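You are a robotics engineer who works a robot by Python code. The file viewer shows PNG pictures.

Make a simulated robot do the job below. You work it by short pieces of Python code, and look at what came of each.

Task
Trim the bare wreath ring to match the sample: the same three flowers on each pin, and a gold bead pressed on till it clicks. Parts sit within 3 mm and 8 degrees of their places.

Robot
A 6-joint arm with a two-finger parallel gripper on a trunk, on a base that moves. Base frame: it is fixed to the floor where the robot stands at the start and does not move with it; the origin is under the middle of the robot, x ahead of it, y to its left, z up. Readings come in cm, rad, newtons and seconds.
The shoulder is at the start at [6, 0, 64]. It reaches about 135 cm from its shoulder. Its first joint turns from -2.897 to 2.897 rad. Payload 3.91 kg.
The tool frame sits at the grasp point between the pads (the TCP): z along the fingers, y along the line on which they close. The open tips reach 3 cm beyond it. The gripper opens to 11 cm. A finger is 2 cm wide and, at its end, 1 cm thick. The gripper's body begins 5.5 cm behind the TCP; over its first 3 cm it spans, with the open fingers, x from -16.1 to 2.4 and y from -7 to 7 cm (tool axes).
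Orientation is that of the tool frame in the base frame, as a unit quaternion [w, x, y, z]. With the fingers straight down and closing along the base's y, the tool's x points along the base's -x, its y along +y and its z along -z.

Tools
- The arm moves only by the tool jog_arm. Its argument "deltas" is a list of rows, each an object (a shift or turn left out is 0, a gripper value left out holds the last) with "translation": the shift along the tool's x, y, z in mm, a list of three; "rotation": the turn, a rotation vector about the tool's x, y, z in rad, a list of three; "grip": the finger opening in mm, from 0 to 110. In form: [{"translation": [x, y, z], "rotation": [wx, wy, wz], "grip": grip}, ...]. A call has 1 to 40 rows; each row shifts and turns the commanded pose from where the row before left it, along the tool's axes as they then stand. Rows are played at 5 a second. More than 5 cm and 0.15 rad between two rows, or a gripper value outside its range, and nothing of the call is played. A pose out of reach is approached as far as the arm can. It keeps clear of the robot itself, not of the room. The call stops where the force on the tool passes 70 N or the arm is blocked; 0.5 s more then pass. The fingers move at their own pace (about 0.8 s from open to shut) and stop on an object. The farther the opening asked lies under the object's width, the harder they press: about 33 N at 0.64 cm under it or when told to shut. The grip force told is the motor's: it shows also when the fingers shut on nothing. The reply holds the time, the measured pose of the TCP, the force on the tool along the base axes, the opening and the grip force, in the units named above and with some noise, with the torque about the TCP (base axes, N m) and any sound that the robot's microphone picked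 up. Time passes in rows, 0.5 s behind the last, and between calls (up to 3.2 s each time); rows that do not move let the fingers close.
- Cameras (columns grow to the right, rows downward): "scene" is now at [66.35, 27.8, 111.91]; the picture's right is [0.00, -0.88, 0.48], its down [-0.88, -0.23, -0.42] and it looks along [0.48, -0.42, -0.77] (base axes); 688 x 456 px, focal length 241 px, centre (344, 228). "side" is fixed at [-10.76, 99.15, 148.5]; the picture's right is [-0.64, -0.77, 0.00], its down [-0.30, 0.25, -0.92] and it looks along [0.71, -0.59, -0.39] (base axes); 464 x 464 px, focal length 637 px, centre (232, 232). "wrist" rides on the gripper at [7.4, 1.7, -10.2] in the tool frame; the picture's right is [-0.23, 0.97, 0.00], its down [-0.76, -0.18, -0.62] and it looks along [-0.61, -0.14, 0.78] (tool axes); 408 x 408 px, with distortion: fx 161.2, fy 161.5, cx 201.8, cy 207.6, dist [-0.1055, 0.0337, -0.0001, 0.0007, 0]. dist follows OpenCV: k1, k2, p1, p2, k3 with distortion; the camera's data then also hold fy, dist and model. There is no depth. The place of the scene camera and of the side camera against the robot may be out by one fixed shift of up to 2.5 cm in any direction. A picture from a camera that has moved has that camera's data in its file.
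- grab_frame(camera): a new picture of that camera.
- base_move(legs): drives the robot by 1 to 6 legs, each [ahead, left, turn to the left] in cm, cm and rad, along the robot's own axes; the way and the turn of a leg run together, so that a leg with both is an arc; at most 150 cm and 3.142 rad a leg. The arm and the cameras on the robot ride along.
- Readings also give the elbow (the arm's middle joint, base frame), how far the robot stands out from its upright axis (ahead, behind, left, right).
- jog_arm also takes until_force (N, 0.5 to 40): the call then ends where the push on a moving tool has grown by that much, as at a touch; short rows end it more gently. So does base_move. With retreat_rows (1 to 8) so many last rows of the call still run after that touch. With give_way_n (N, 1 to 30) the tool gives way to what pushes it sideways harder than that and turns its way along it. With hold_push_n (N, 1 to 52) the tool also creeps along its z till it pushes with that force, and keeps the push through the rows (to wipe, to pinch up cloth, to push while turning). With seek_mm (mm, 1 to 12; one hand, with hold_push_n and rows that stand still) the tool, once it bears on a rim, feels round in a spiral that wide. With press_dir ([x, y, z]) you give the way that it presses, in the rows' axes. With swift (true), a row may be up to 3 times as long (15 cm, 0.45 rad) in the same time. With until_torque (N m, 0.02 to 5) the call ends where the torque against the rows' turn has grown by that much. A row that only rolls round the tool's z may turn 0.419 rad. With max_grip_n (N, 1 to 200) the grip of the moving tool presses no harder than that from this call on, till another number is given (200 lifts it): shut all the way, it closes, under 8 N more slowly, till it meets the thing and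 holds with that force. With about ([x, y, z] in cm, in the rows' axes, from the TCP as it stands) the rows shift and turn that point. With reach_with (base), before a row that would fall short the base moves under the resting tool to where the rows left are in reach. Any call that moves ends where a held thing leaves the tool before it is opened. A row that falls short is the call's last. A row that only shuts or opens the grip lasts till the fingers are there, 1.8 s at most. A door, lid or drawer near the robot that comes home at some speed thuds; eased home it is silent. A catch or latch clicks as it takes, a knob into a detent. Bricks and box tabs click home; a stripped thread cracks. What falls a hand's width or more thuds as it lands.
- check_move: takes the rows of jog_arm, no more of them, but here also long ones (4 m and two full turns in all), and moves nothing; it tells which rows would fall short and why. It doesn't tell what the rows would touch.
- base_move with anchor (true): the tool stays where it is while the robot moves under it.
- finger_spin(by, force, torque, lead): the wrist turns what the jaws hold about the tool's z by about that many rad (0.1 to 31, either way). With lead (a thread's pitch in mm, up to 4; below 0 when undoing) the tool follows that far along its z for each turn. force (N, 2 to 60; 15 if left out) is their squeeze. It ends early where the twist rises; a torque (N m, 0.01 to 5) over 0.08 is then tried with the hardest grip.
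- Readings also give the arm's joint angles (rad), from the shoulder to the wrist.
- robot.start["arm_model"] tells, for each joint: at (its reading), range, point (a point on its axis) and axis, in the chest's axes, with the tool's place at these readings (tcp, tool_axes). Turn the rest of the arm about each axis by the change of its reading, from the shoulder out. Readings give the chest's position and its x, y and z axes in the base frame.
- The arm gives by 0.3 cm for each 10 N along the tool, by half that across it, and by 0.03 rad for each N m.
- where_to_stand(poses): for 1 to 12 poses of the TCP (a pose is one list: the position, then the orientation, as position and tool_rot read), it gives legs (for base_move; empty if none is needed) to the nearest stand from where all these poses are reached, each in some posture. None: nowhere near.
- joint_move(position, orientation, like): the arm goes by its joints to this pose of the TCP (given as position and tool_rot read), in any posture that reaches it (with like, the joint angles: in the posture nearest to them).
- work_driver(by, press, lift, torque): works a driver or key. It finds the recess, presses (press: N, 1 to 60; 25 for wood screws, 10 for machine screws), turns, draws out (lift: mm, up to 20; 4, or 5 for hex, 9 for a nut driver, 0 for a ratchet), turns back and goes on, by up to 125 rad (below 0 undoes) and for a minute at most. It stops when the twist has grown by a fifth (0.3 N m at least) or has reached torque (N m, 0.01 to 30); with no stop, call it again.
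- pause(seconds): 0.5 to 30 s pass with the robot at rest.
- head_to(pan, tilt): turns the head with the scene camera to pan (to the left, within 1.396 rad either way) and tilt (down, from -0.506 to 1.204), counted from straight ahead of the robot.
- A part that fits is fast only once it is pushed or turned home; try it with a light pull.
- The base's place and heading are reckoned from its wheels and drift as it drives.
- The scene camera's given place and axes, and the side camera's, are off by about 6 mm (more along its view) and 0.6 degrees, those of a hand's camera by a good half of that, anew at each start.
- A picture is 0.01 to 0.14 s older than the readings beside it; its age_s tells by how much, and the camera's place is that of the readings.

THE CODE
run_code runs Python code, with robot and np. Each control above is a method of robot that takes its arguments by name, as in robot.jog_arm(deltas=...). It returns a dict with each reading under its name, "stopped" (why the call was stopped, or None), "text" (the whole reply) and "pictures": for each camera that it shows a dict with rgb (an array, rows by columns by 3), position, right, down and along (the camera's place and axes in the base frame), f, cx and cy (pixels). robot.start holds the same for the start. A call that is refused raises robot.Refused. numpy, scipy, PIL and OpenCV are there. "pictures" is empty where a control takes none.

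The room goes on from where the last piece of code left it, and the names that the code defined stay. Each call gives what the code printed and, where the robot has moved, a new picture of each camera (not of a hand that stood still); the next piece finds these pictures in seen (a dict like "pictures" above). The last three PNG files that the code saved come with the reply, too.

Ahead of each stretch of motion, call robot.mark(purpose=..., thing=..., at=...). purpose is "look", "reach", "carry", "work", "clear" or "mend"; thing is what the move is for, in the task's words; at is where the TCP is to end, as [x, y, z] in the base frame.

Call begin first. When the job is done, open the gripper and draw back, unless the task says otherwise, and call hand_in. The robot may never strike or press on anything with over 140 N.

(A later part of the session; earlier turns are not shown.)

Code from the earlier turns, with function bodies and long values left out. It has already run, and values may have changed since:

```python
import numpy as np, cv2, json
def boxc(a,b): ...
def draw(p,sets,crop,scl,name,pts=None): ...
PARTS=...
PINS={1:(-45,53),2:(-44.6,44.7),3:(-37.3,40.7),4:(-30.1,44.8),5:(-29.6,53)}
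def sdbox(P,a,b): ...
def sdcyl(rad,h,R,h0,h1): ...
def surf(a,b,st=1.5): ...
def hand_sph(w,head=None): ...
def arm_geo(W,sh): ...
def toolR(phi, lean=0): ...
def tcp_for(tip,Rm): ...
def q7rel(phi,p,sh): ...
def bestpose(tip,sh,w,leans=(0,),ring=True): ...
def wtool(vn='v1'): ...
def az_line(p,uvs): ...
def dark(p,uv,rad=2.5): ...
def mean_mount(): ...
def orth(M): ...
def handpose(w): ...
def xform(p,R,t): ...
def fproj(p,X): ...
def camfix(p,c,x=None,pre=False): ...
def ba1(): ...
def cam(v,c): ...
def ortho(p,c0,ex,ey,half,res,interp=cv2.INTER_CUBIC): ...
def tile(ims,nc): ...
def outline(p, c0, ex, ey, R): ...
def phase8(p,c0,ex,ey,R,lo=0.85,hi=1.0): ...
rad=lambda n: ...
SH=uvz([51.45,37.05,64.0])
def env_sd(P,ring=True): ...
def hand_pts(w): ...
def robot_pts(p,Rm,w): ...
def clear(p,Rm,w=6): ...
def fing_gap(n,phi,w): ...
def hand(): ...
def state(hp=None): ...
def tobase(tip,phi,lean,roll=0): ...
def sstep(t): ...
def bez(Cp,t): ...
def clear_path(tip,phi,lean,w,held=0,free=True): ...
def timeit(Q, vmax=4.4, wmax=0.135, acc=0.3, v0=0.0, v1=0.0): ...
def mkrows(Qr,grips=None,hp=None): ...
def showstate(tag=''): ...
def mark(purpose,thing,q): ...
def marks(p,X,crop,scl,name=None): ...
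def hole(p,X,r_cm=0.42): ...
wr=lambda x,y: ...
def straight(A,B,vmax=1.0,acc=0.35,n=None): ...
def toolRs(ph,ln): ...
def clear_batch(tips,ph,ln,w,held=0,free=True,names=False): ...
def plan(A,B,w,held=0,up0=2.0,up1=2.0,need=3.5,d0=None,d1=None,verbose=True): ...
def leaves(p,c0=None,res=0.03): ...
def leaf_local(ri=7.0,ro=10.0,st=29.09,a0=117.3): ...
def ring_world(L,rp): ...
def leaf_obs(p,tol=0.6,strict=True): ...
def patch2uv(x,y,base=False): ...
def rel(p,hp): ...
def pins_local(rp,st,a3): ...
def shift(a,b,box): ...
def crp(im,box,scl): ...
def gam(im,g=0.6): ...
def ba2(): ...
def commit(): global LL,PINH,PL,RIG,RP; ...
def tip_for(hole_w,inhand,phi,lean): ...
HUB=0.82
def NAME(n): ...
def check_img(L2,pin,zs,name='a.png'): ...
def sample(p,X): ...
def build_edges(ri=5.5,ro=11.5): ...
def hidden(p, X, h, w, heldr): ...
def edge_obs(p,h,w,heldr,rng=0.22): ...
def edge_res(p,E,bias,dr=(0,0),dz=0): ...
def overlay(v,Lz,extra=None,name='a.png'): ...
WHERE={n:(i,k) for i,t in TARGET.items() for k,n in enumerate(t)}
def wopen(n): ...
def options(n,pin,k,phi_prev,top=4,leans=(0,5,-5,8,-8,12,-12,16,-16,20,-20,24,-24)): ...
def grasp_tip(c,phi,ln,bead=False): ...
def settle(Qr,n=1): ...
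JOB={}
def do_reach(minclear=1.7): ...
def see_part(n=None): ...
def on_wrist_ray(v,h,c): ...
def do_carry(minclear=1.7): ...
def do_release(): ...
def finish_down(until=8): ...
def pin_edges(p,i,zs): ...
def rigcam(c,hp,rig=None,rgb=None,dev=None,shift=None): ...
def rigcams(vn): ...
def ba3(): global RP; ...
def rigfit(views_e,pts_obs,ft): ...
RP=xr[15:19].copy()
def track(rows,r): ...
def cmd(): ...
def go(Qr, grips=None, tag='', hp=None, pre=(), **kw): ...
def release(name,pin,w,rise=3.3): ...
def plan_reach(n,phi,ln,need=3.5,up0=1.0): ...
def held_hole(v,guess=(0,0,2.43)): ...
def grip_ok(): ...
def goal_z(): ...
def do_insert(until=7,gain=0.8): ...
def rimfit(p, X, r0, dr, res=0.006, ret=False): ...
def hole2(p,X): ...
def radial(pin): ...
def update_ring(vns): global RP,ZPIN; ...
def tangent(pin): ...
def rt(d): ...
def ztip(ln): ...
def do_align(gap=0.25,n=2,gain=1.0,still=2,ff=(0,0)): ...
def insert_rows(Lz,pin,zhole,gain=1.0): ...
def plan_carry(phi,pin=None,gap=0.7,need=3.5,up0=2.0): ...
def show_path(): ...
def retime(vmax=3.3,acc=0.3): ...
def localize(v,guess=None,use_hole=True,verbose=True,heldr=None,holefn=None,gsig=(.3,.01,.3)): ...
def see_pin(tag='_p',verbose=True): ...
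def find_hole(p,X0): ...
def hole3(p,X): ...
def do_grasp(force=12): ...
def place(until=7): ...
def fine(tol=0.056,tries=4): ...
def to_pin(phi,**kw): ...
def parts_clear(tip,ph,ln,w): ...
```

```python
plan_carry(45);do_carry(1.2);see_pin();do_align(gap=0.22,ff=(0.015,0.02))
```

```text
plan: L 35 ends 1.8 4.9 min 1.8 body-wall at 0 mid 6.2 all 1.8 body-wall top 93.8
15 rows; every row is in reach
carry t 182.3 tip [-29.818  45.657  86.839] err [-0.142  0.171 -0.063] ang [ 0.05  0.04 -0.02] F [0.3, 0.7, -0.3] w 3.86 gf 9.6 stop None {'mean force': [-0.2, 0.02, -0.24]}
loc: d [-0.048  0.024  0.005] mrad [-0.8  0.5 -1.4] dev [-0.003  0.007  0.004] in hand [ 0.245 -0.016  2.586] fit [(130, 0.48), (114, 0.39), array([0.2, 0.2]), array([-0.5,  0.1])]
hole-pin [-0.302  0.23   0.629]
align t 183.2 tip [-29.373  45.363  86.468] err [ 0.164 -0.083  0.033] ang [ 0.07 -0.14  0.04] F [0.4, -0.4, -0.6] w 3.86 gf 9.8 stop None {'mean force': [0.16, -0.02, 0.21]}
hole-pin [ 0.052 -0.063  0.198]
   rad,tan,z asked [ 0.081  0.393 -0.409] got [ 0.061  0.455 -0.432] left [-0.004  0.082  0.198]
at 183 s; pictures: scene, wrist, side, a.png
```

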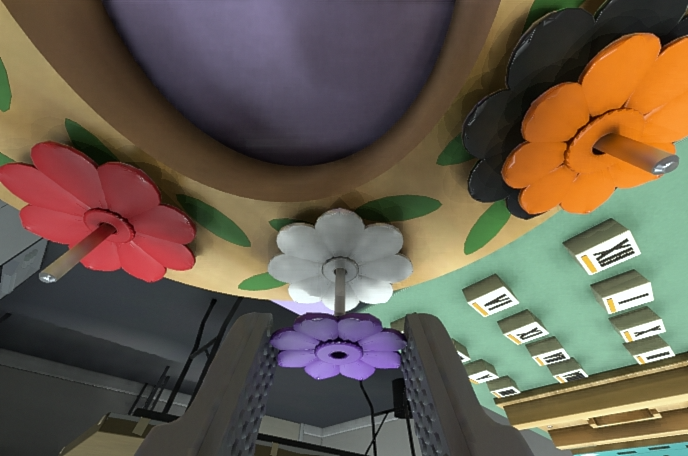

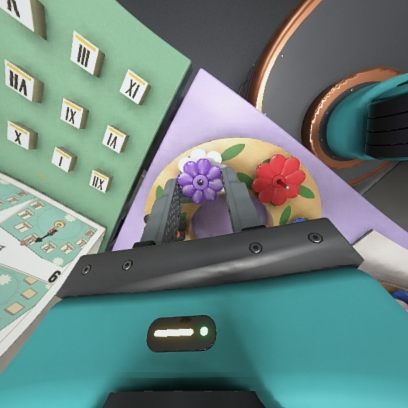

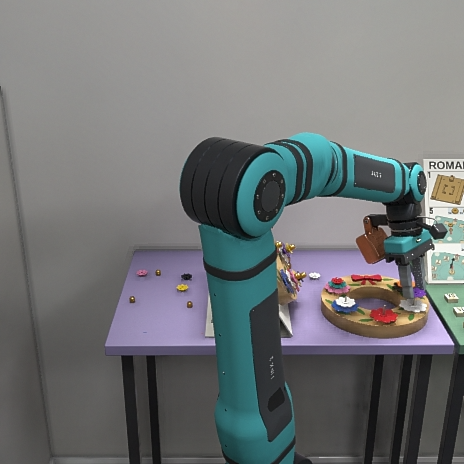

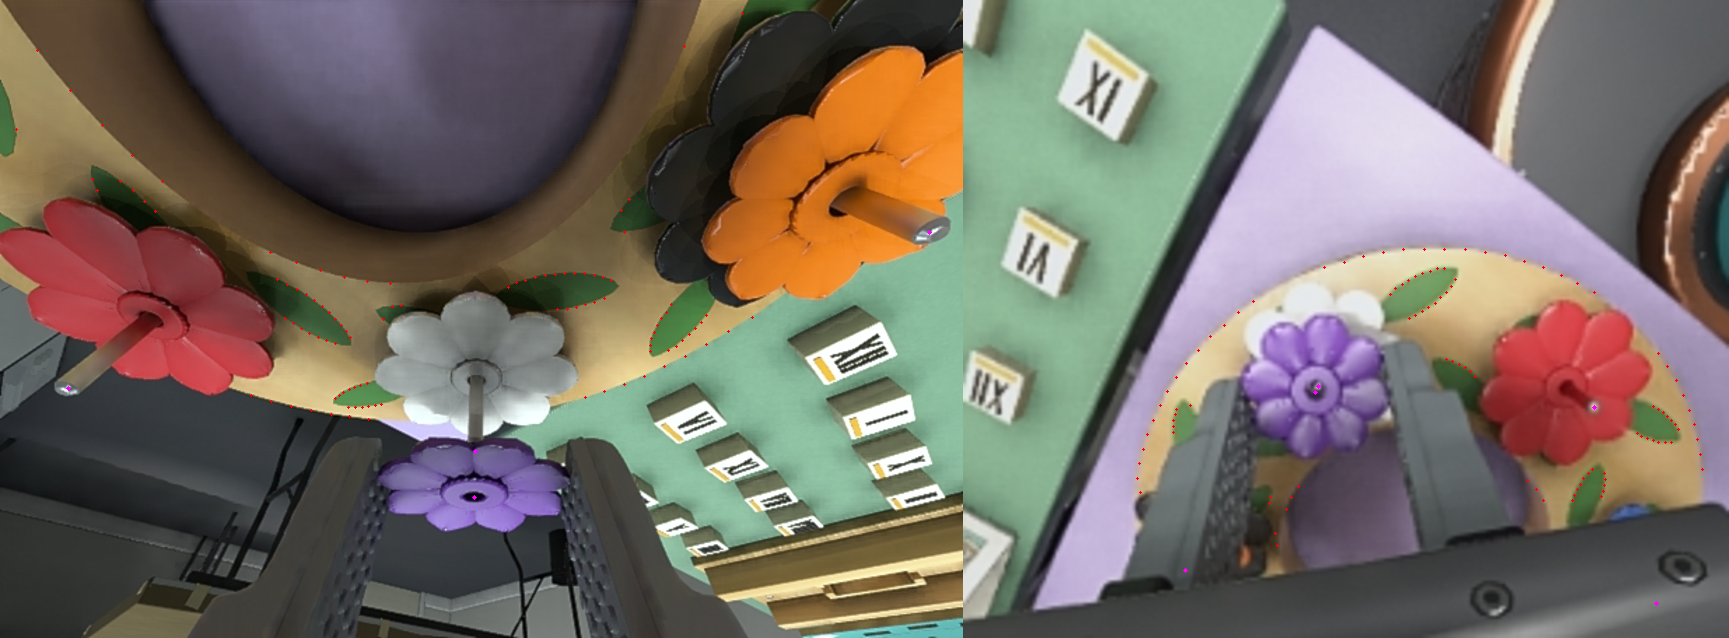

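```python
ok=place(5)
```

```text
align t 184.1 tip [-29.398  45.416  86.492] err [ 0.163 -0.031  0.087] ang [ 0.12 -0.1  -0.04] F [-0.6, -0.4, -0.1] w 3.86 gf 9.9 stop None {'mean force': [-0.03, 0.2, 0.48]}
hole-pin [0.058 0.07  0.203]
   rad,tan,z asked [ 0.004 -0.073  0.   ] got [ 0.095 -0.094  0.005] left [ 0.09  -0.012  0.203]
align t 184.8 tip [-29.435  45.266  86.451] err [ 0.112 -0.183  0.046] ang [ 0.03 -0.09 -0.08] F [-1.1, -0.5, 0.4] w 3.86 gf 10.2 stop None {'mean force': [0.19, -0.11, 0.08]}
hole-pin [-0.018 -0.082  0.201]
   rad,tan,z asked [-0.081  0.011  0.   ] got [-0.159  0.06  -0.001] left [-0.069  0.048  0.201]
align t 185.5 tip [-29.442  45.27   86.48 ] err [ 0.122 -0.173  0.07 ] ang [ 0.11 -0.08 -0.07] F [-0.1, 0.3, -0.2] w 3.86 gf 9.1 stop None {'mean force': [-0.42, 0.2, -0.32]}
hole-pin [ 0.054 -0.039  0.202]
   rad,tan,z asked [ 0.062 -0.043  0.   ] got [0.082 0.017 0.   ] left [0.013 0.065 0.202]
align t 186.2 tip [-29.52   45.352  86.458] err [ 0.042 -0.099  0.044] ang [ 0.02 -0.   -0.02] F [0.2, -0.4, -0.1] w 3.86 gf 10.0 stop None {'mean force': [-0.1, -0.09, -0.03]}
hole-pin [-0.021  0.013  0.207]
   rad,tan,z asked [-0.012 -0.059  0.   ] got [-0.019 -0.089  0.005] left [-0.006 -0.024  0.207]
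insert t 188.4 tip [-29.48   45.306  84.366] err [ 0.086 -0.145  0.194] ang [ 0.12 -0.14 -0.05] F [2.7, -0.9, 0.9] w 3.86 gf 9.5 stop None 
loc: d [-0.065  0.109 -0.06 ] mrad [-1.1 -0.2 -0.5] dev [-0.002  0.015  0.005] in hand [ 0.245 -0.02   2.58 ] fit [(95, 0.45), (91, 0.4)]
hole-goal [ 0.021 -0.031  0.134]
True
release t 189.9 tip [-29.389  45.209  86.571] err [ 0.093 -0.121 -0.197] ang [ 0.17 -0.14 -0.02] F [0.8, 0.3, 0.0] w 5.14 gf 0.0 stop None 
loc: d [-0.091  0.199  0.081] mrad [-1.1  1.4 -1.4] dev [0.004 0.011 0.007] in hand [-0.   -0.02  2.5 ] fit [(115, 0.55), (100, 0.39)]
phase [[23.32, 0.1], [23.01, 0.1]]
at 190 s; pictures: scene, wrist, side, g.png, a.png
```

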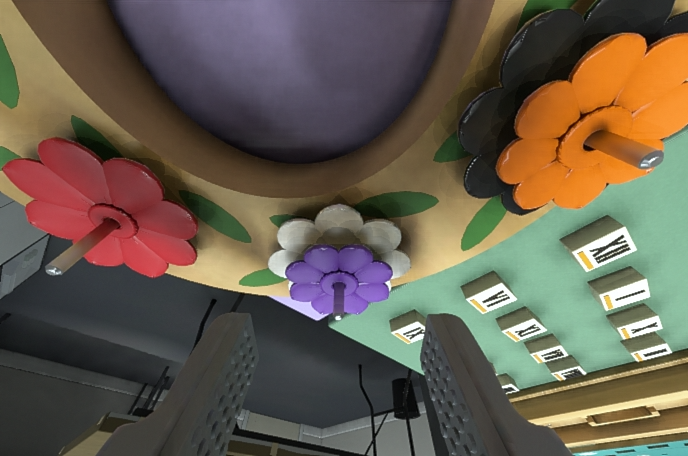

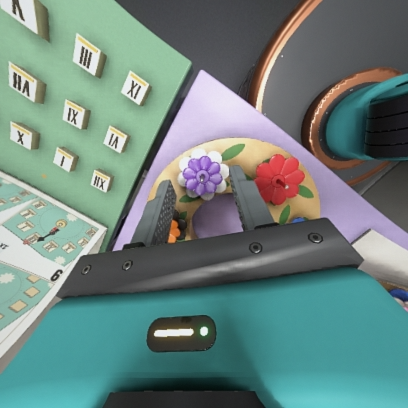

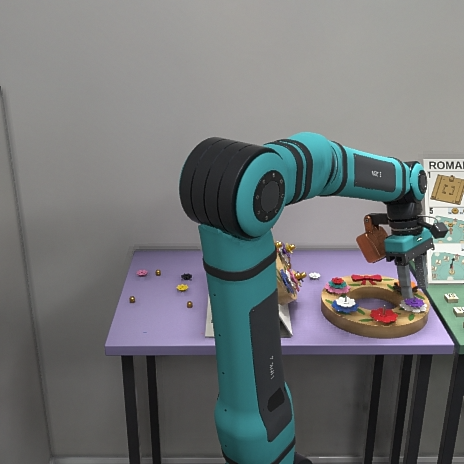

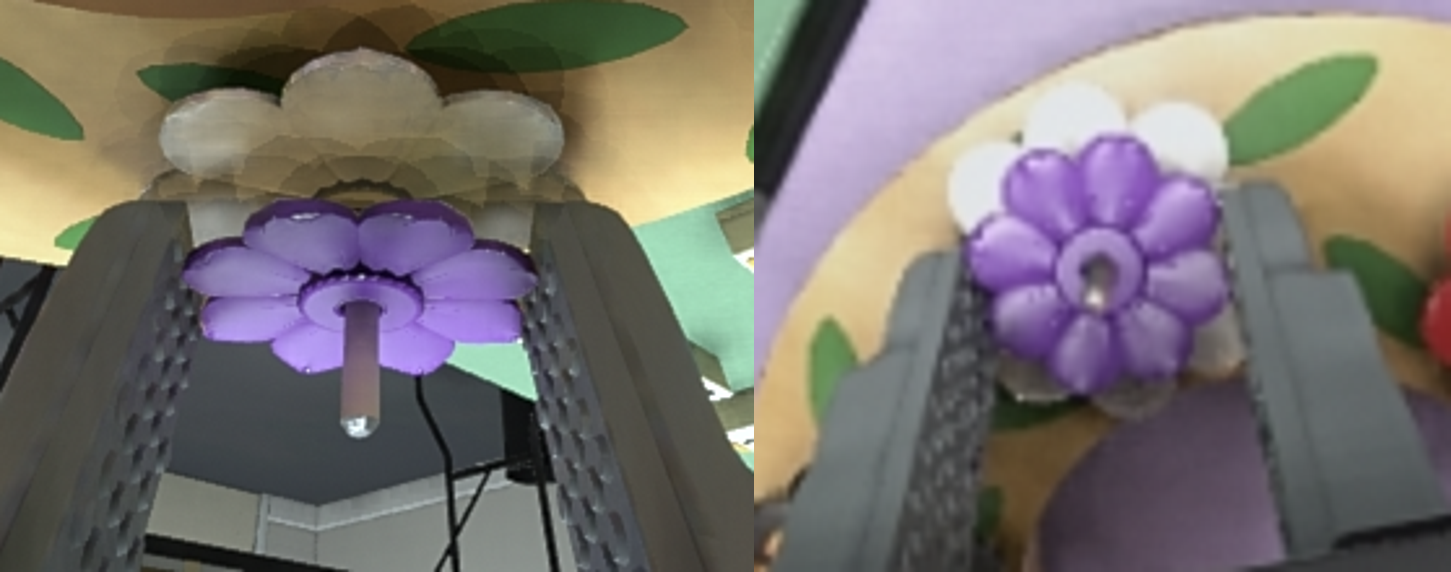

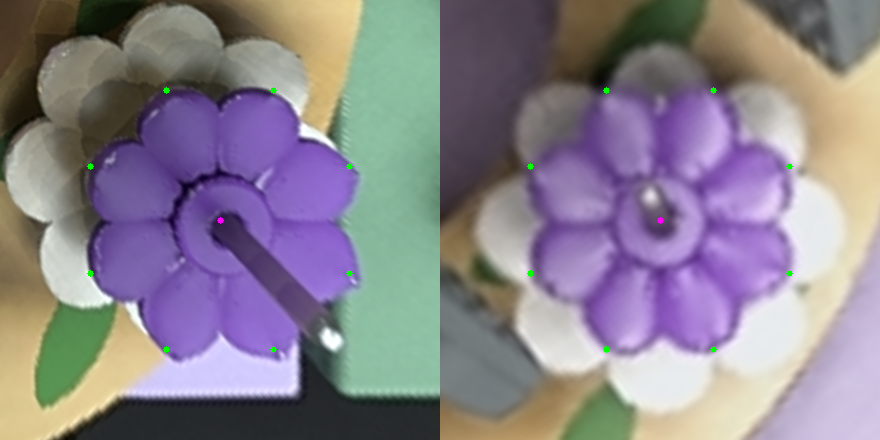

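```python
update_ring(['purpleM_i','purpleM_r'])
def fine(tol=0.056,tries=4):
    for k in range(tries):
        if np.linalg.norm(JOB['off'][:2])<tol and JOB['off'][2]<0.4: return True
        do_align(gap=min(0.22,max(0.17,JOB['off'][2])),n=1,gain=0.7 if np.linalg.norm(JOB['off'][:2])<0.13 else 0.9,still=2)
    return np.linalg.norm(JOB['off'][:2])<tol*1.2
for o in options('yellowM',*WHERE['yellowM'],state()[1],12): print(o)
for ln in (16,20,22,24):
    g=grasp_tip(PARTS['yellowM'],np.radians(91),np.radians(ln));print(ln,parts_clear(g,np.radians(91),np.radians(ln),wopen('yellowM')))
    for ph in (45,90,135): print('   ',ph,parts_clear(np.array([*PINS[3],RP[2]+HUB+0.5]),np.radians(ph),np.radians(ln),wopen('yellowM')))
```

```text
ring moved [ 0.058 -0.123] 0.000577281356483293
(5.11, 91.0, 20.0, 90.0, 1.9, 'fore-board', 2.5)
(5.17, 91.0, 24.0, 0.0, 2.4, 'body-wall', 3.7)
(5.37, -89.0, -24.0, -90.0, 2.4, 'body-wall', 2.5)
(5.76, -89.0, -24.0, -45.0, 2.4, 'body-wall', 6.0)
(5.78, -89.0, -24.0, -135.0, 2.4, 'body-wall', 5.4)
(6.11, -89.0, -20.0, -90.0, 1.9, 'fore-board', 3.5)
(6.12, 91.0, 20.0, 0.0, 1.9, 'fore-board', 4.1)
(6.38, -89.0, -24.0, 0.0, 2.4, 'body-wall', 6.7)
(6.41, -89.0, -24.0, -180.0, 2.4, 'body-wall', 5.4)
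(6.59, 91.0, -24.0, 90.0, 1.6, 'fore-board', 5.3)
(6.71, -89.0, -20.0, -45.0, 1.9, 'fore-board', 6.1)
(6.73, -89.0, -20.0, -135.0, 1.9, 'fore-board', 5.8)
16 {'fore-board': 0.9, 'wrist-wall': 3.3, 'body-wall': 2.4}
    45 {'head-ring': 1.3}
    90 {'head-sflow': 3.5, 'head-ring': 1.7}
    135 {}
20 {'fore-board': 1.7, 'wrist-wall': 3.3, 'body-wall': 2.4}
    45 {'head-ring': 0.9}
    90 {'head-sflow': 2.5, 'head-ring': 1.5}
    135 {}
22 {'fore-board': 2.0, 'wrist-wall': 3.3, 'body-wall': 2.4}
    45 {'head-ring': 0.9}
    90 {'head-sflow': 2.0, 'head-ring': 1.3}
    135 {}
24 {'fore-board': 2.4, 'wrist-wall': 3.3, 'body-wall': 2.4}
    45 {'head-ring': 0.9}
    90 {'head-sflow': 1.5, 'neck-sflow': 3.3, 'head-ring': 1.1}
    135 {}
at 190 s; pictures: none, as the robot has not moved
```

```python
for ph in (-45,0,135): print(ph,parts_clear(np.array([*PINS[3],RP[2]+HUB+0.5]),np.radians(ph),np.radians(22),wopen('yellowM')),q7rel(np.radians(ph),np.array([*PINS[3],0]),SH))
plan_reach('yellowM',91,22);show_path()
```

```text
-45 {'head-ring': 0.8} -0.011220114467210607
0 {'head-ring': 2.8} 0.7741780489302377
135 {} 3.1303725391225825
plan: L 84 ends 2.4 2.4 min 2.4 fing-ring at 0 mid 3.3 all 2.4 body-wall top 110.3
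26 rows; every row is in reach
[-29.4  45.3  87.5] [45. 15.] 6.8 head-ring
[-29.8  45.4  89.5] [45. 15.] 8.7 head-ring
[-31.3  46.   92.4] [46. 15.] 11.2 head-ring
[-33.9  46.9  95.7] [47. 15.] 13.7 head-sflow
[-36.9  48.   98.6] [48. 15.] 12.6 head-sflow
[-40.1  49.1 101.1] [51. 16.] 11.6 head-sflow
[-43.6  50.3 103.3] [53. 17.] 10.5 head-sflow
[-47.1  51.6 105.3] [56. 17.] 8.9 head-sring
[-50.8  53.  107. ] [59. 18.] 7.7 head-sring
[-54.6  54.5 108.4] [62. 19.] 7.6 head-board
[-58.4  56.1 109.4] [66. 19.] 6.7 fing-sring
[-62.2  57.9 110.1] [69. 20.] 6.4 fing-sring
[-66.   59.8 110.3] [73. 21.] 4.6 fing-board
[-69.6  62.1 109.8] [76. 21.] 3.7 fing-board
[-72.7  64.6 108.2] [79. 22.] 3.3 fing-board
[-74.6  67.2 105.4] [82. 22.] 3.6 fing-board
[-75.   69.4 101.7] [85. 22.] 4.9 fing-board
[-74.5  71.1  97.8] [87. 22.] 4.4 body-wall
[-73.5  72.2  93.8] [89. 22.] 3.4 body-wall
[-72.6  73.   89.9] [90. 22.] 2.8 body-wall
[-72.   73.3  86.7] [91. 22.] 2.5 body-wall
[-71.8  73.4  84.3] [91. 22.] 2.4 body-wall
[-71.8  73.4  82.9] [91. 22.] 2.4 body-wall
[-71.8  73.4  82.3] [91. 22.] 2.4 body-wall
[-71.8  73.4  82.3] [91. 22.] 2.4 body-wall
[-71.8  73.4  82.3] [91. 22.] 2.4 body-wall
at 190 s; pictures: scene, wrist, side
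```

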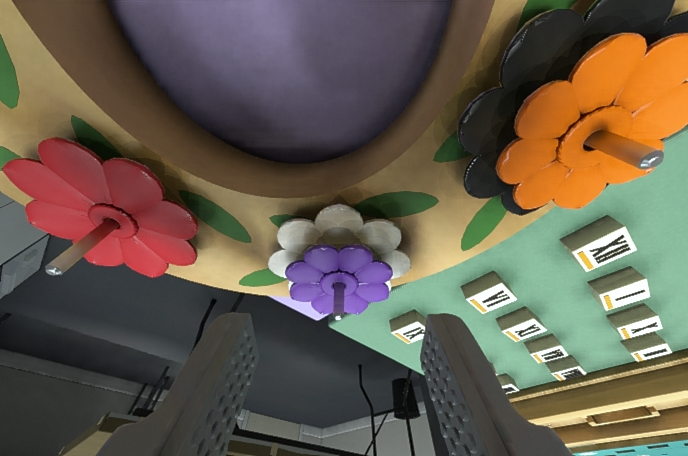

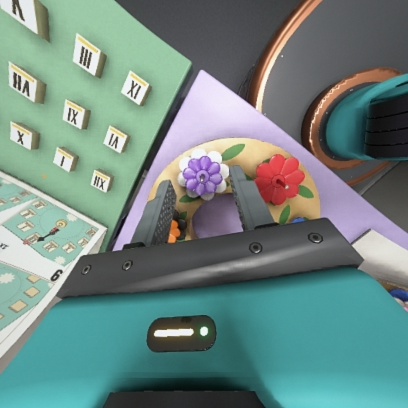

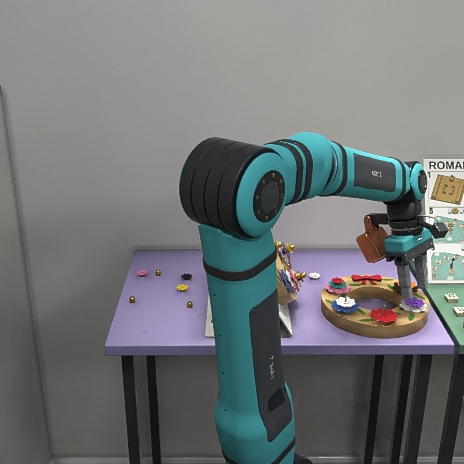

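```python
retime(3.8);do_reach();see_part()
```

```text
29 rows
reach t 195.7 tip [-71.569  73.312  82.494] err [ 0.199 -0.117  0.24 ] ang [-0.26  0.14  0.15] F [0.0, 0.3, -0.5] w 5.14 gf 0.1 stop None {'mean force': [0.36, -0.13, 0.09]}
part yellowM [ 0.152 -0.025 -0.004] [0.01, 0.01] phase [[23.27, 0.17], [23.62, 0.16]] map 23.5
at 196 s; pictures: scene, wrist, side, p.png
```

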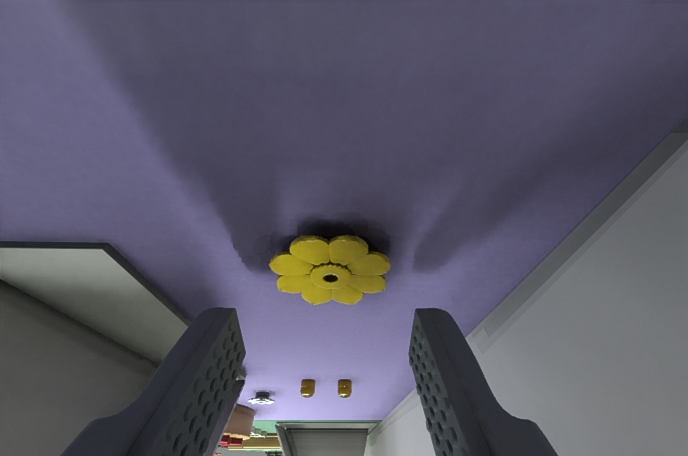

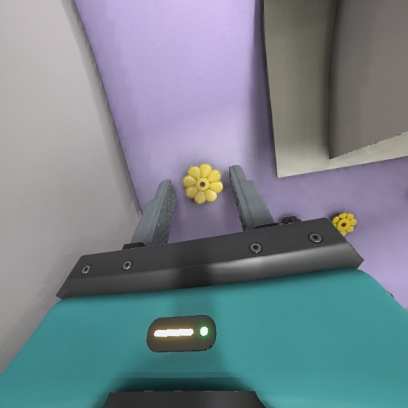

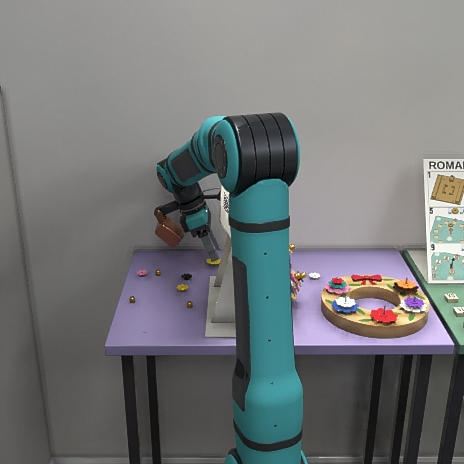

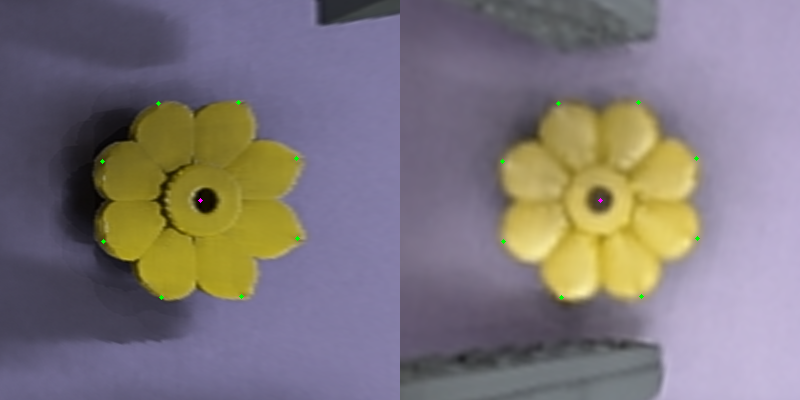

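```python
do_grasp();grip_ok();plan_carry(0);show_path()
```

```text
grasp t 198.4 tip [-71.711  73.616  80.548] err [-0.099  0.212 -0.175] ang [ 0.38 -0.11  0.15] F [0.2, -0.6, 0.7] w 3.84 gf 10.3 stop None {'mean force': [0.01, 0.0, 0.8]}
held [-0.18  -0.017  2.758] [0.0, 0.0] expected [-0.248 -0.02   2.648]
plan: L 83 ends 2.3 5.2 min 2.3 body-wall at 0 mid 3.1 all 2.0 fore-board top 110.1
26 rows; every row is in reach
[-71.7  73.5  81.4] [91. 22.] 2.3 body-wall
[-71.8  73.5  83.5] [91. 22.] 2.3 body-wall
[-72.3  73.3  86.8] [91. 22.] 2.5 body-wall
[-73.5  72.8  90.8] [89. 22.] 2.8 wcam-board
[-74.9  71.8  94.8] [85. 22.] 3.4 body-wall
[-76.2  70.4  98.6] [81. 22.] 4.3 body-wall
[-76.9  68.4 102.4] [76. 22.] 5.8 body-wall
[-76.5  65.7 105.9] [70. 22.] 4.7 fing-board
[-74.7  62.7 108.3] [64. 22.] 3.8 fing-board
[-71.8  59.8 109.7] [57. 22.] 3.6 fing-board
[-68.4  57.1 110.1] [50. 22.] 4.1 fing-board
[-64.9  54.8 109.8] [43. 22.] 4.1 fing-board
[-61.3  52.6 109.1] [36. 22.] 5.2 fing-sring
[-57.7  50.7 108. ] [29. 22.] 5.3 fing-sring
[-54.1  48.9 106.6] [23. 22.] 6.9 head-sring
[-50.7  47.2 104.8] [17. 22.] 6.6 fing-sflow
[-47.3  45.7 102.7] [12. 22.] 7.8 fing-sflow
[-44.2  44.3 100.3] [ 7. 22.] 9.6 fing-sflow
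[-41.2  43.   97.4] [ 4. 22.] 10.5 fing-sflow
[-38.8  42.   94.3] [ 1. 22.] 11.3 head-ring
[-37.3  41.3  91.6] [ 0. 22.] 8.8 head-ring
[-36.7  41.   89.3] [ 0. 22.] 7.0 head-ring
[-36.7  41.   87.8] [ 0. 22.] 5.8 head-ring
[-36.7  41.   87.2] [ 0. 22.] 5.3 head-ring
[-36.7  41.   87.2] [ 0. 22.] 5.3 head-ring
[-36.7  41.   87.2] [ 0. 22.] 5.3 head-ring
at 198 s; pictures: scene, wrist, side, g.png
```

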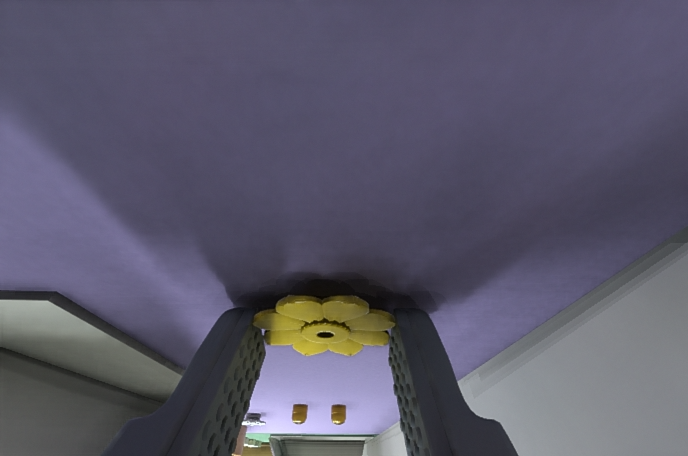

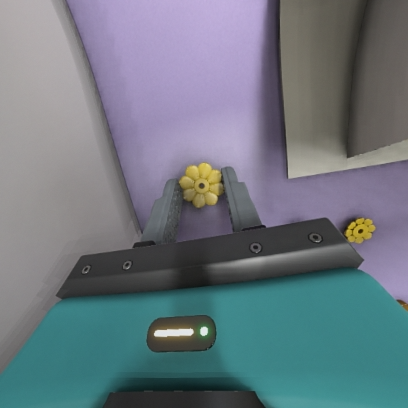

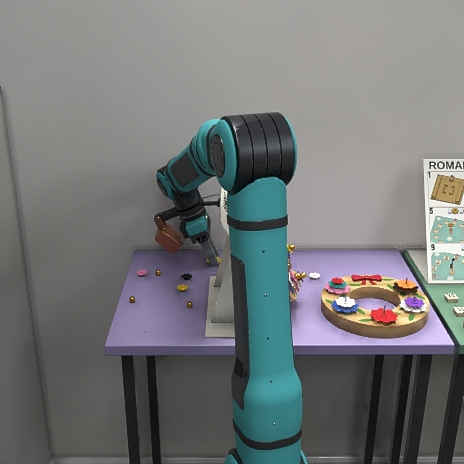

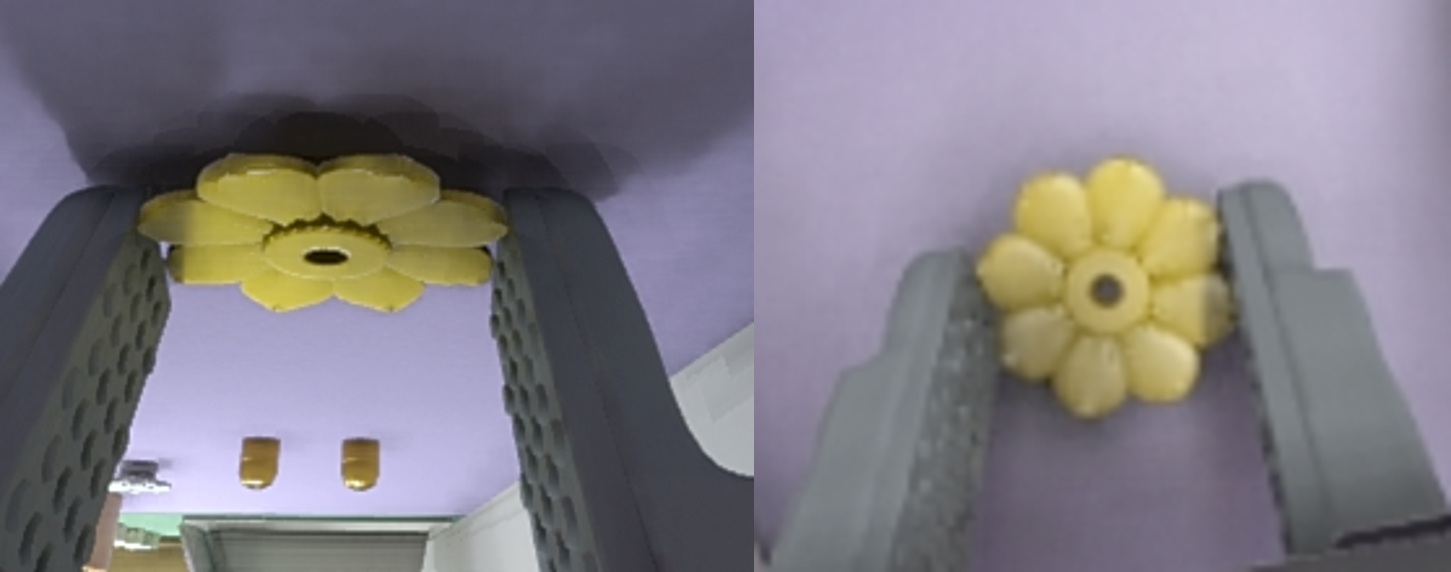

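```python
retime(3.8);do_carry();see_pin();do_align(gap=0.22,ff=(0.015,0.02))
```

```text
29 rows
carry t 204.2 tip [-36.795  41.262  87.154] err [-0.067  0.245 -0.067] ang [-0.18  0.18 -0.17] F [0.1, 0.2, -0.1] w 3.84 gf 9.7 stop None {'mean force': [0.11, -0.03, -0.29]}
loc: d [-0.03  -0.221  0.071] mrad [1.  1.5 1.1] dev [0.022 0.001 0.005] in hand [-0.19  -0.015  2.75 ] fit [(112, 0.47), (47, 0.57), array([ 0.2, -0.1]), array([-1.1, -0.2])]
hole-pin [-0.203  0.067  0.708]
align t 205.3 tip [-36.608  40.934  86.532] err [-0.013 -0.032 -0.206] ang [-0.11 -0.06 -0.17] F [0.2, 0.5, 0.3] w 3.84 gf 10.2 stop None {'mean force': [-0.15, -0.13, 0.01]}
hole-pin [ 0.016 -0.063  0.114]
   rad,tan,z asked [ 0.109  0.212 -0.488] got [ 0.06   0.248 -0.594] left [-0.034  0.056  0.114]
at 205 s; pictures: scene, wrist, side, a.png
```

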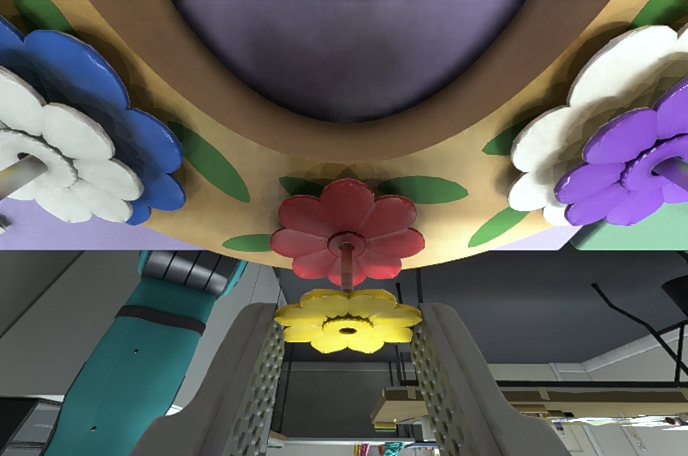

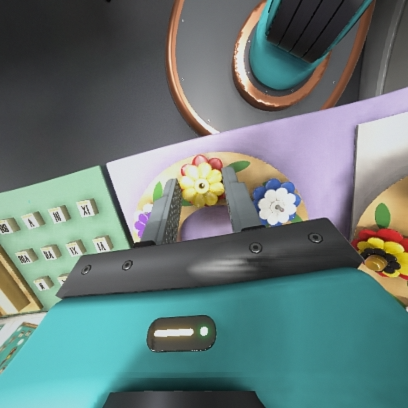

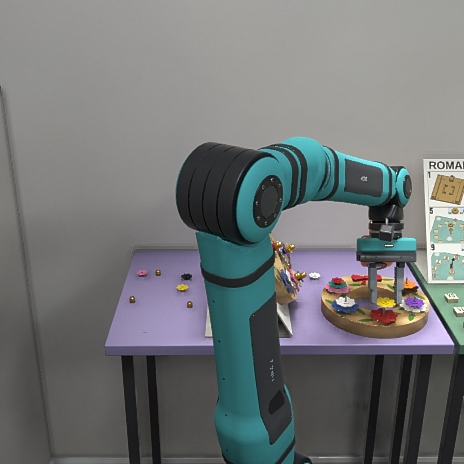

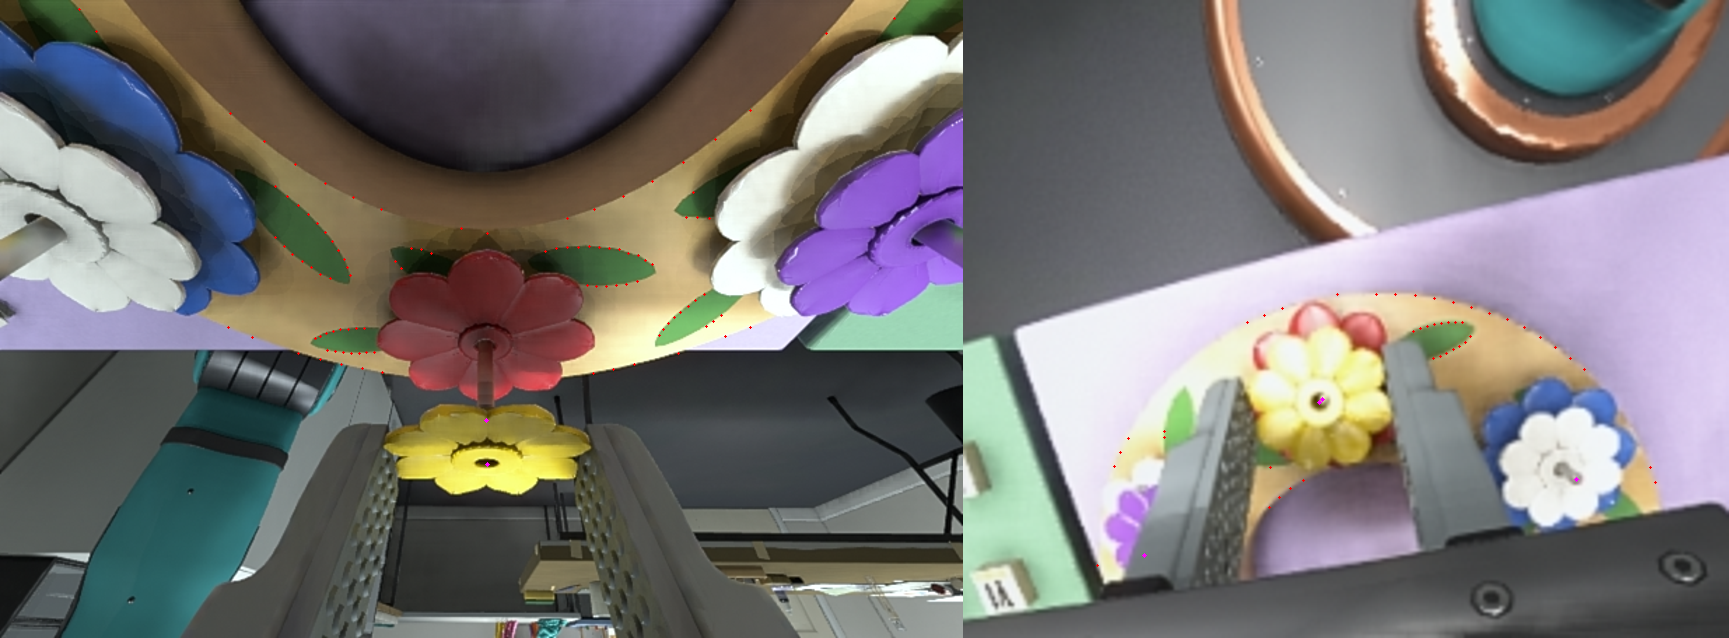

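```python
ok=place(5)
```

```text
align t 206.1 tip [-36.747  41.091  86.804] err [-0.124  0.14   0.133] ang [-0.07 -0.12 -0.12] F [-0.1, -0.4, -0.5] w 3.84 gf 10.0 stop None {'mean force': [0.17, -0.02, -0.36]}
hole-pin [-0.02   0.029  0.224]
   rad,tan,z asked [ 0.024 -0.039  0.039] got [ 0.041 -0.091  0.11 ] left [ 0.007 -0.035  0.224]
insert t 208.5 tip [-36.581  41.139  84.434] err [ 0.048  0.174 -0.007] ang [ 0.01 -0.11 -0.14] F [-0.1, 1.1, -0.1] w 3.84 gf 10.1 stop stopped in row 10: the force on the tool changed by as much as was asked; the commanded pose now lies on the row's line, as far along as the tool got 
loc: d [-0.039 -0.102  0.002] mrad [1.2 2.1 0.2] dev [0.026 0.006 0.007] in hand [-0.198 -0.02   2.743] fit [(92, 0.44), (43, 0.36)]
hole-goal [ 0.007  0.071 -0.002]
True
release t 210.3 tip [-36.487  40.904  86.851] err [ 0.091 -0.24  -0.061] ang [ 0.13  0.18 -0.17] F [-1.1, 0.5, 1.3] w 5.15 gf 0.1 stop None 
loc: d [-0.102  0.023  0.062] mrad [ 0.7  1.4 -0.4] dev [0.014 0.004 0.012] in hand [-0.   -0.02  2.5 ] fit [(107, 0.45), (50, 0.48)]
phase [[22.58, 0.13], [24.12, 0.09]]
at 210 s; pictures: scene, wrist, side, g.png, a.png
```

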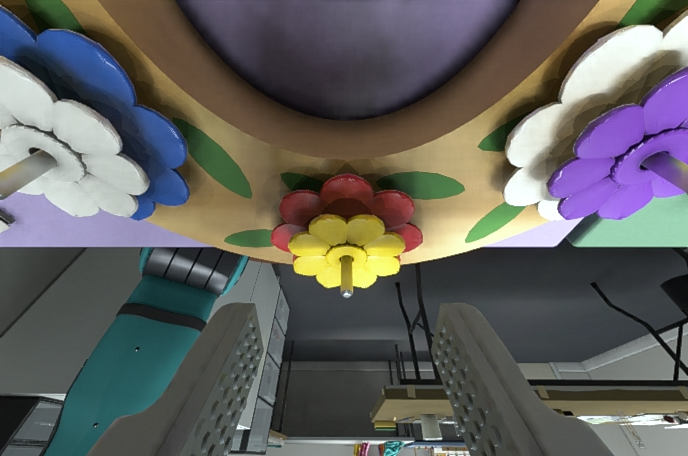

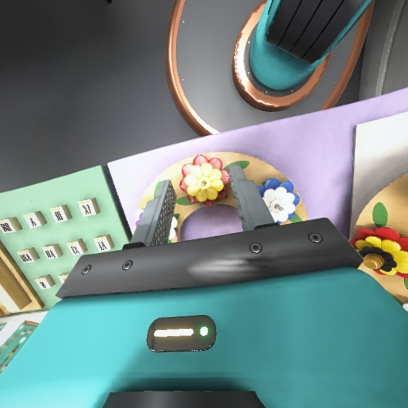

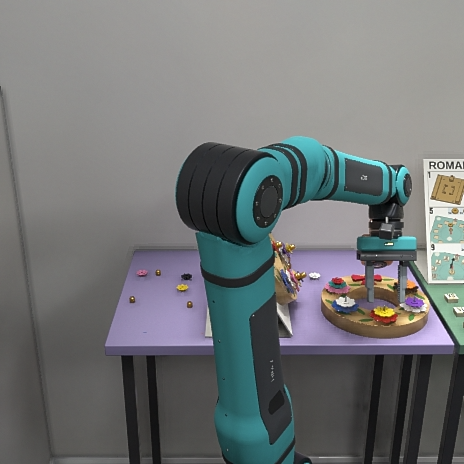

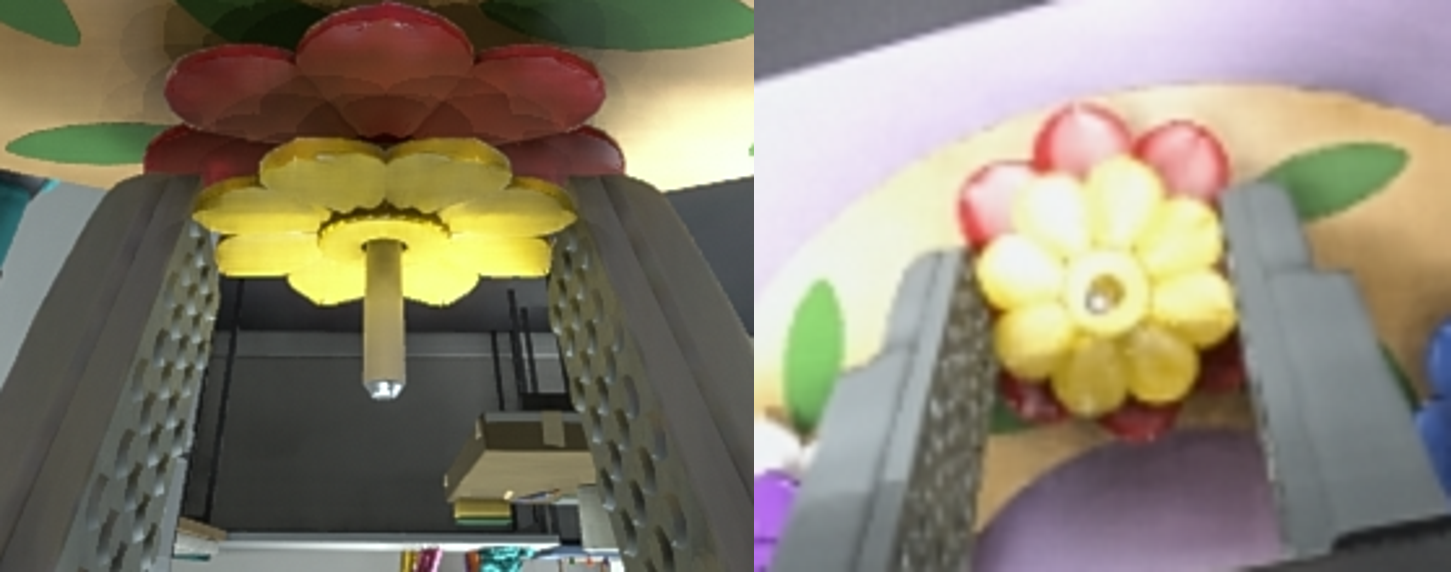

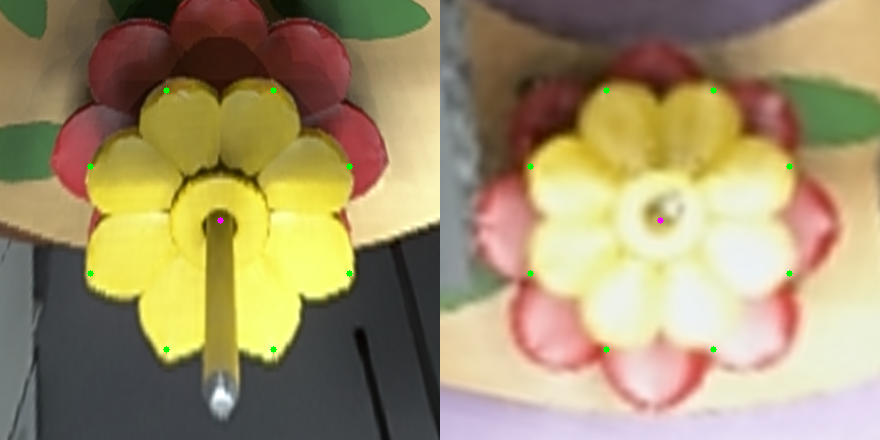

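```python
for n in ('yellowS','blackS','pinkS','whiteS'):
    print(n,WHERE[n])
    for o in options(n,*WHERE[n],state()[1],6): print('  ',o)
```

```text
yellowS (4, 2)
   (2.08, 26.6, 12.0, 22.5, 2.4, 'fore-board', 3.7)
   (2.1, 71.6, 8.0, 67.5, 2.8, 'fore-board', 5.5)
   (2.29, 71.6, 5.0, 67.5, 2.2, 'fore-board', 5.9)
   (2.51, 26.6, 16.0, 22.5, 2.8, 'fore-board', 3.2)
   (2.59, 26.6, 8.0, 22.5, 2.0, 'fore-board', 4.2)
   (2.59, 26.6, 12.0, 67.5, 2.4, 'fore-board', 4.8)
blackS (3, 2)
   (2.01, 47.8, 8.0, 67.5, 2.5, 'fore-board', 4.2)
   (2.09, 47.8, 8.0, 22.5, 2.5, 'fore-board', 4.6)
   (2.45, -42.2, -12.0, -22.5, 2.5, 'fore-board', 7.1)
   (2.5, 47.8, 12.0, 67.5, 3.2, 'fore-board', 3.6)
   (2.53, -42.2, -12.0, -67.5, 2.5, 'fore-board', 7.0)
   (2.58, 47.8, 12.0, 22.5, 3.2, 'fore-board', 4.3)
pinkS (2, 2)
   (0.75, -38.1, 0.0, -22.5, 3.8, 'head-wall', 4.2)
   (0.94, -38.1, 0.0, -67.5, 3.8, 'head-wall', 3.2)
   (1.13, 51.9, 0.0, 22.5, 5.0, 'head-wall', 2.9)
   (1.38, -83.1, 0.0, -67.5, 6.8, 'fore-board', 3.2)
   (1.38, -38.1, 0.0, 22.5, 3.8, 'head-wall', 2.9)
   (1.4, -38.1, -5.0, -22.5, 4.7, 'head-wall', 3.8)
whiteS (5, 2)
   (1.96, -79.4, 5.0, -67.5, 2.5, 'wcam-sring', 6.2)
   (2.09, 10.6, 12.0, 22.5, 2.3, 'body-sflow', 6.7)
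   (2.26, -79.4, 5.0, -112.5, 2.5, 'wcam-sring', 7.4)
   (2.32, -79.4, 8.0, -67.5, 3.3, 'wcam-sring', 5.8)
   (2.33, -34.4, 12.0, -22.5, 2.4, 'wcam-sflow', 4.2)
   (2.39, 10.6, 12.0, -22.5, 2.3, 'body-sflow', 4.2)
at 210 s; pictures: none, as the robot has not moved
```

```python
plan_reach('yellowS',71.6,8);do_reach();see_part()
```

```text
plan: L 79 ends 2.8 4.2 min 2.8 fing-ring at 0 mid 3.4 all 3.4 fing-board top 110.3
25 rows; every row is in reach
reach t 215.3 tip [-79.069  58.842  82.386] err [ 0.02  -0.292  0.346] ang [-0.08  0.13  0.04] F [-0.2, 1.3, 0.2] w 3.84 gf 0.1 stop None {'mean force': [0.19, 0.06, -0.1]}
part yellowS [ 0.174 -0.124  0.001] [0.01, 0.01] phase [[4.61, 0.15], [4.58, 0.12]] map 4.1
at 215 s; pictures: scene, wrist, side, p.png
```

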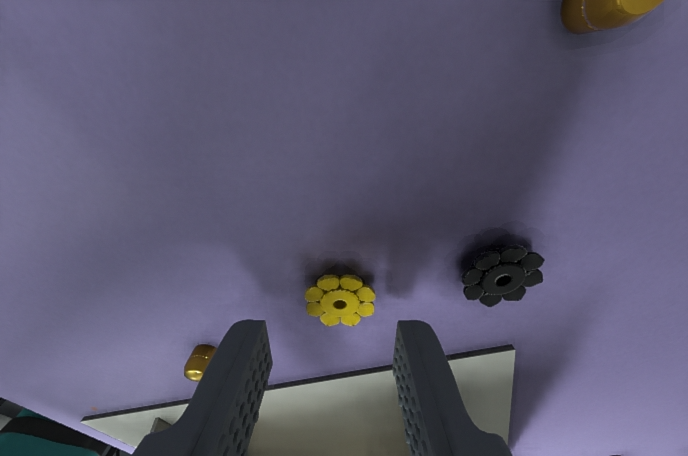

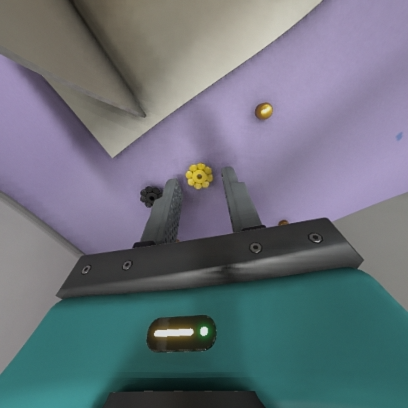

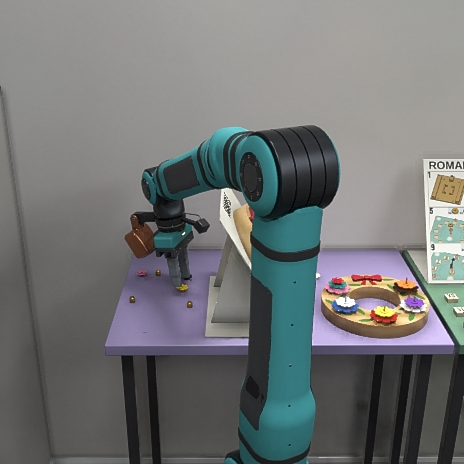

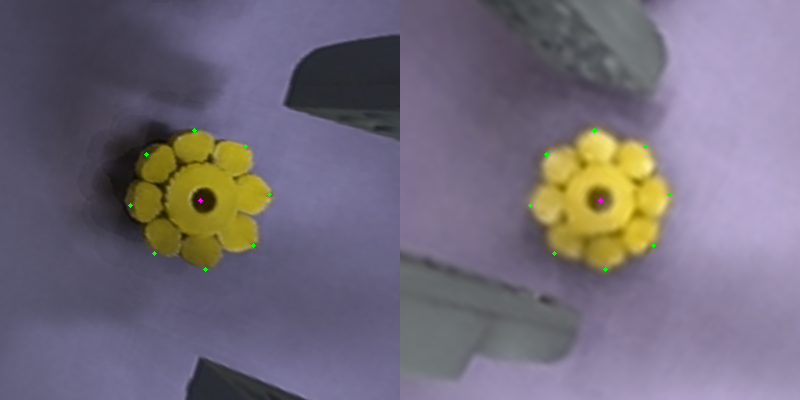

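```python
to_pin(67.5)
```

```text
grasp t 217.9 tip [-78.973  59.112  80.34 ] err [-0.06   0.103 -0.201] ang [ 0.27 -0.12 -0.23] F [0.2, 0.5, 0.4] w 2.51 gf 9.4 stop None {'mean force': [-0.02, -0.11, 0.0]}
held [ 0.044 -0.005  2.485] [0.01, 0.01] expected [ 0.008 -0.02   2.547]
plan: L 84 ends 3.3 4.7 min 3.3 fing-table at 0 mid 3.4 all 2.7 fore-board top 110.9
26 rows; every row is in reach
carry t 223.1 tip [-29.371  45.276  86.769] err [ 0.11   0.004 -0.094] ang [ 0.15 -0.06 -0.16] F [0.5, 0.1, 0.2] w 2.51 gf 9.5 stop None {'mean force': [-0.03, 0.16, -0.35]}
loc: d [-0.068  0.021  0.002] mrad [-1.1  1.8 -0.3] dev [-0.009  0.012  0.001] in hand [ 0.039 -0.016  2.503] fit [(152, 0.41), (100, 0.53), array([0.3, 0.2]), array([-0.4,  0.2])]
hole-pin [-0.054  0.075  0.591]
align t 224.1 tip [-29.385  45.15   86.28 ] err [-0.031 -0.067 -0.12 ] ang [-0.06 -0.05 -0.2 ] F [-0.7, 0.1, 0.7] w 2.51 gf 9.7 stop None {'mean force': [0.24, 0.12, 0.03]}
hole-pin [-0.079 -0.039  0.191]
   rad,tan,z asked [ 0.005  0.111 -0.371] got [-0.095  0.067 -0.4  ] left [-0.084 -0.025  0.191]
at 224 s; pictures: scene, wrist, side, g.png, a.png
```

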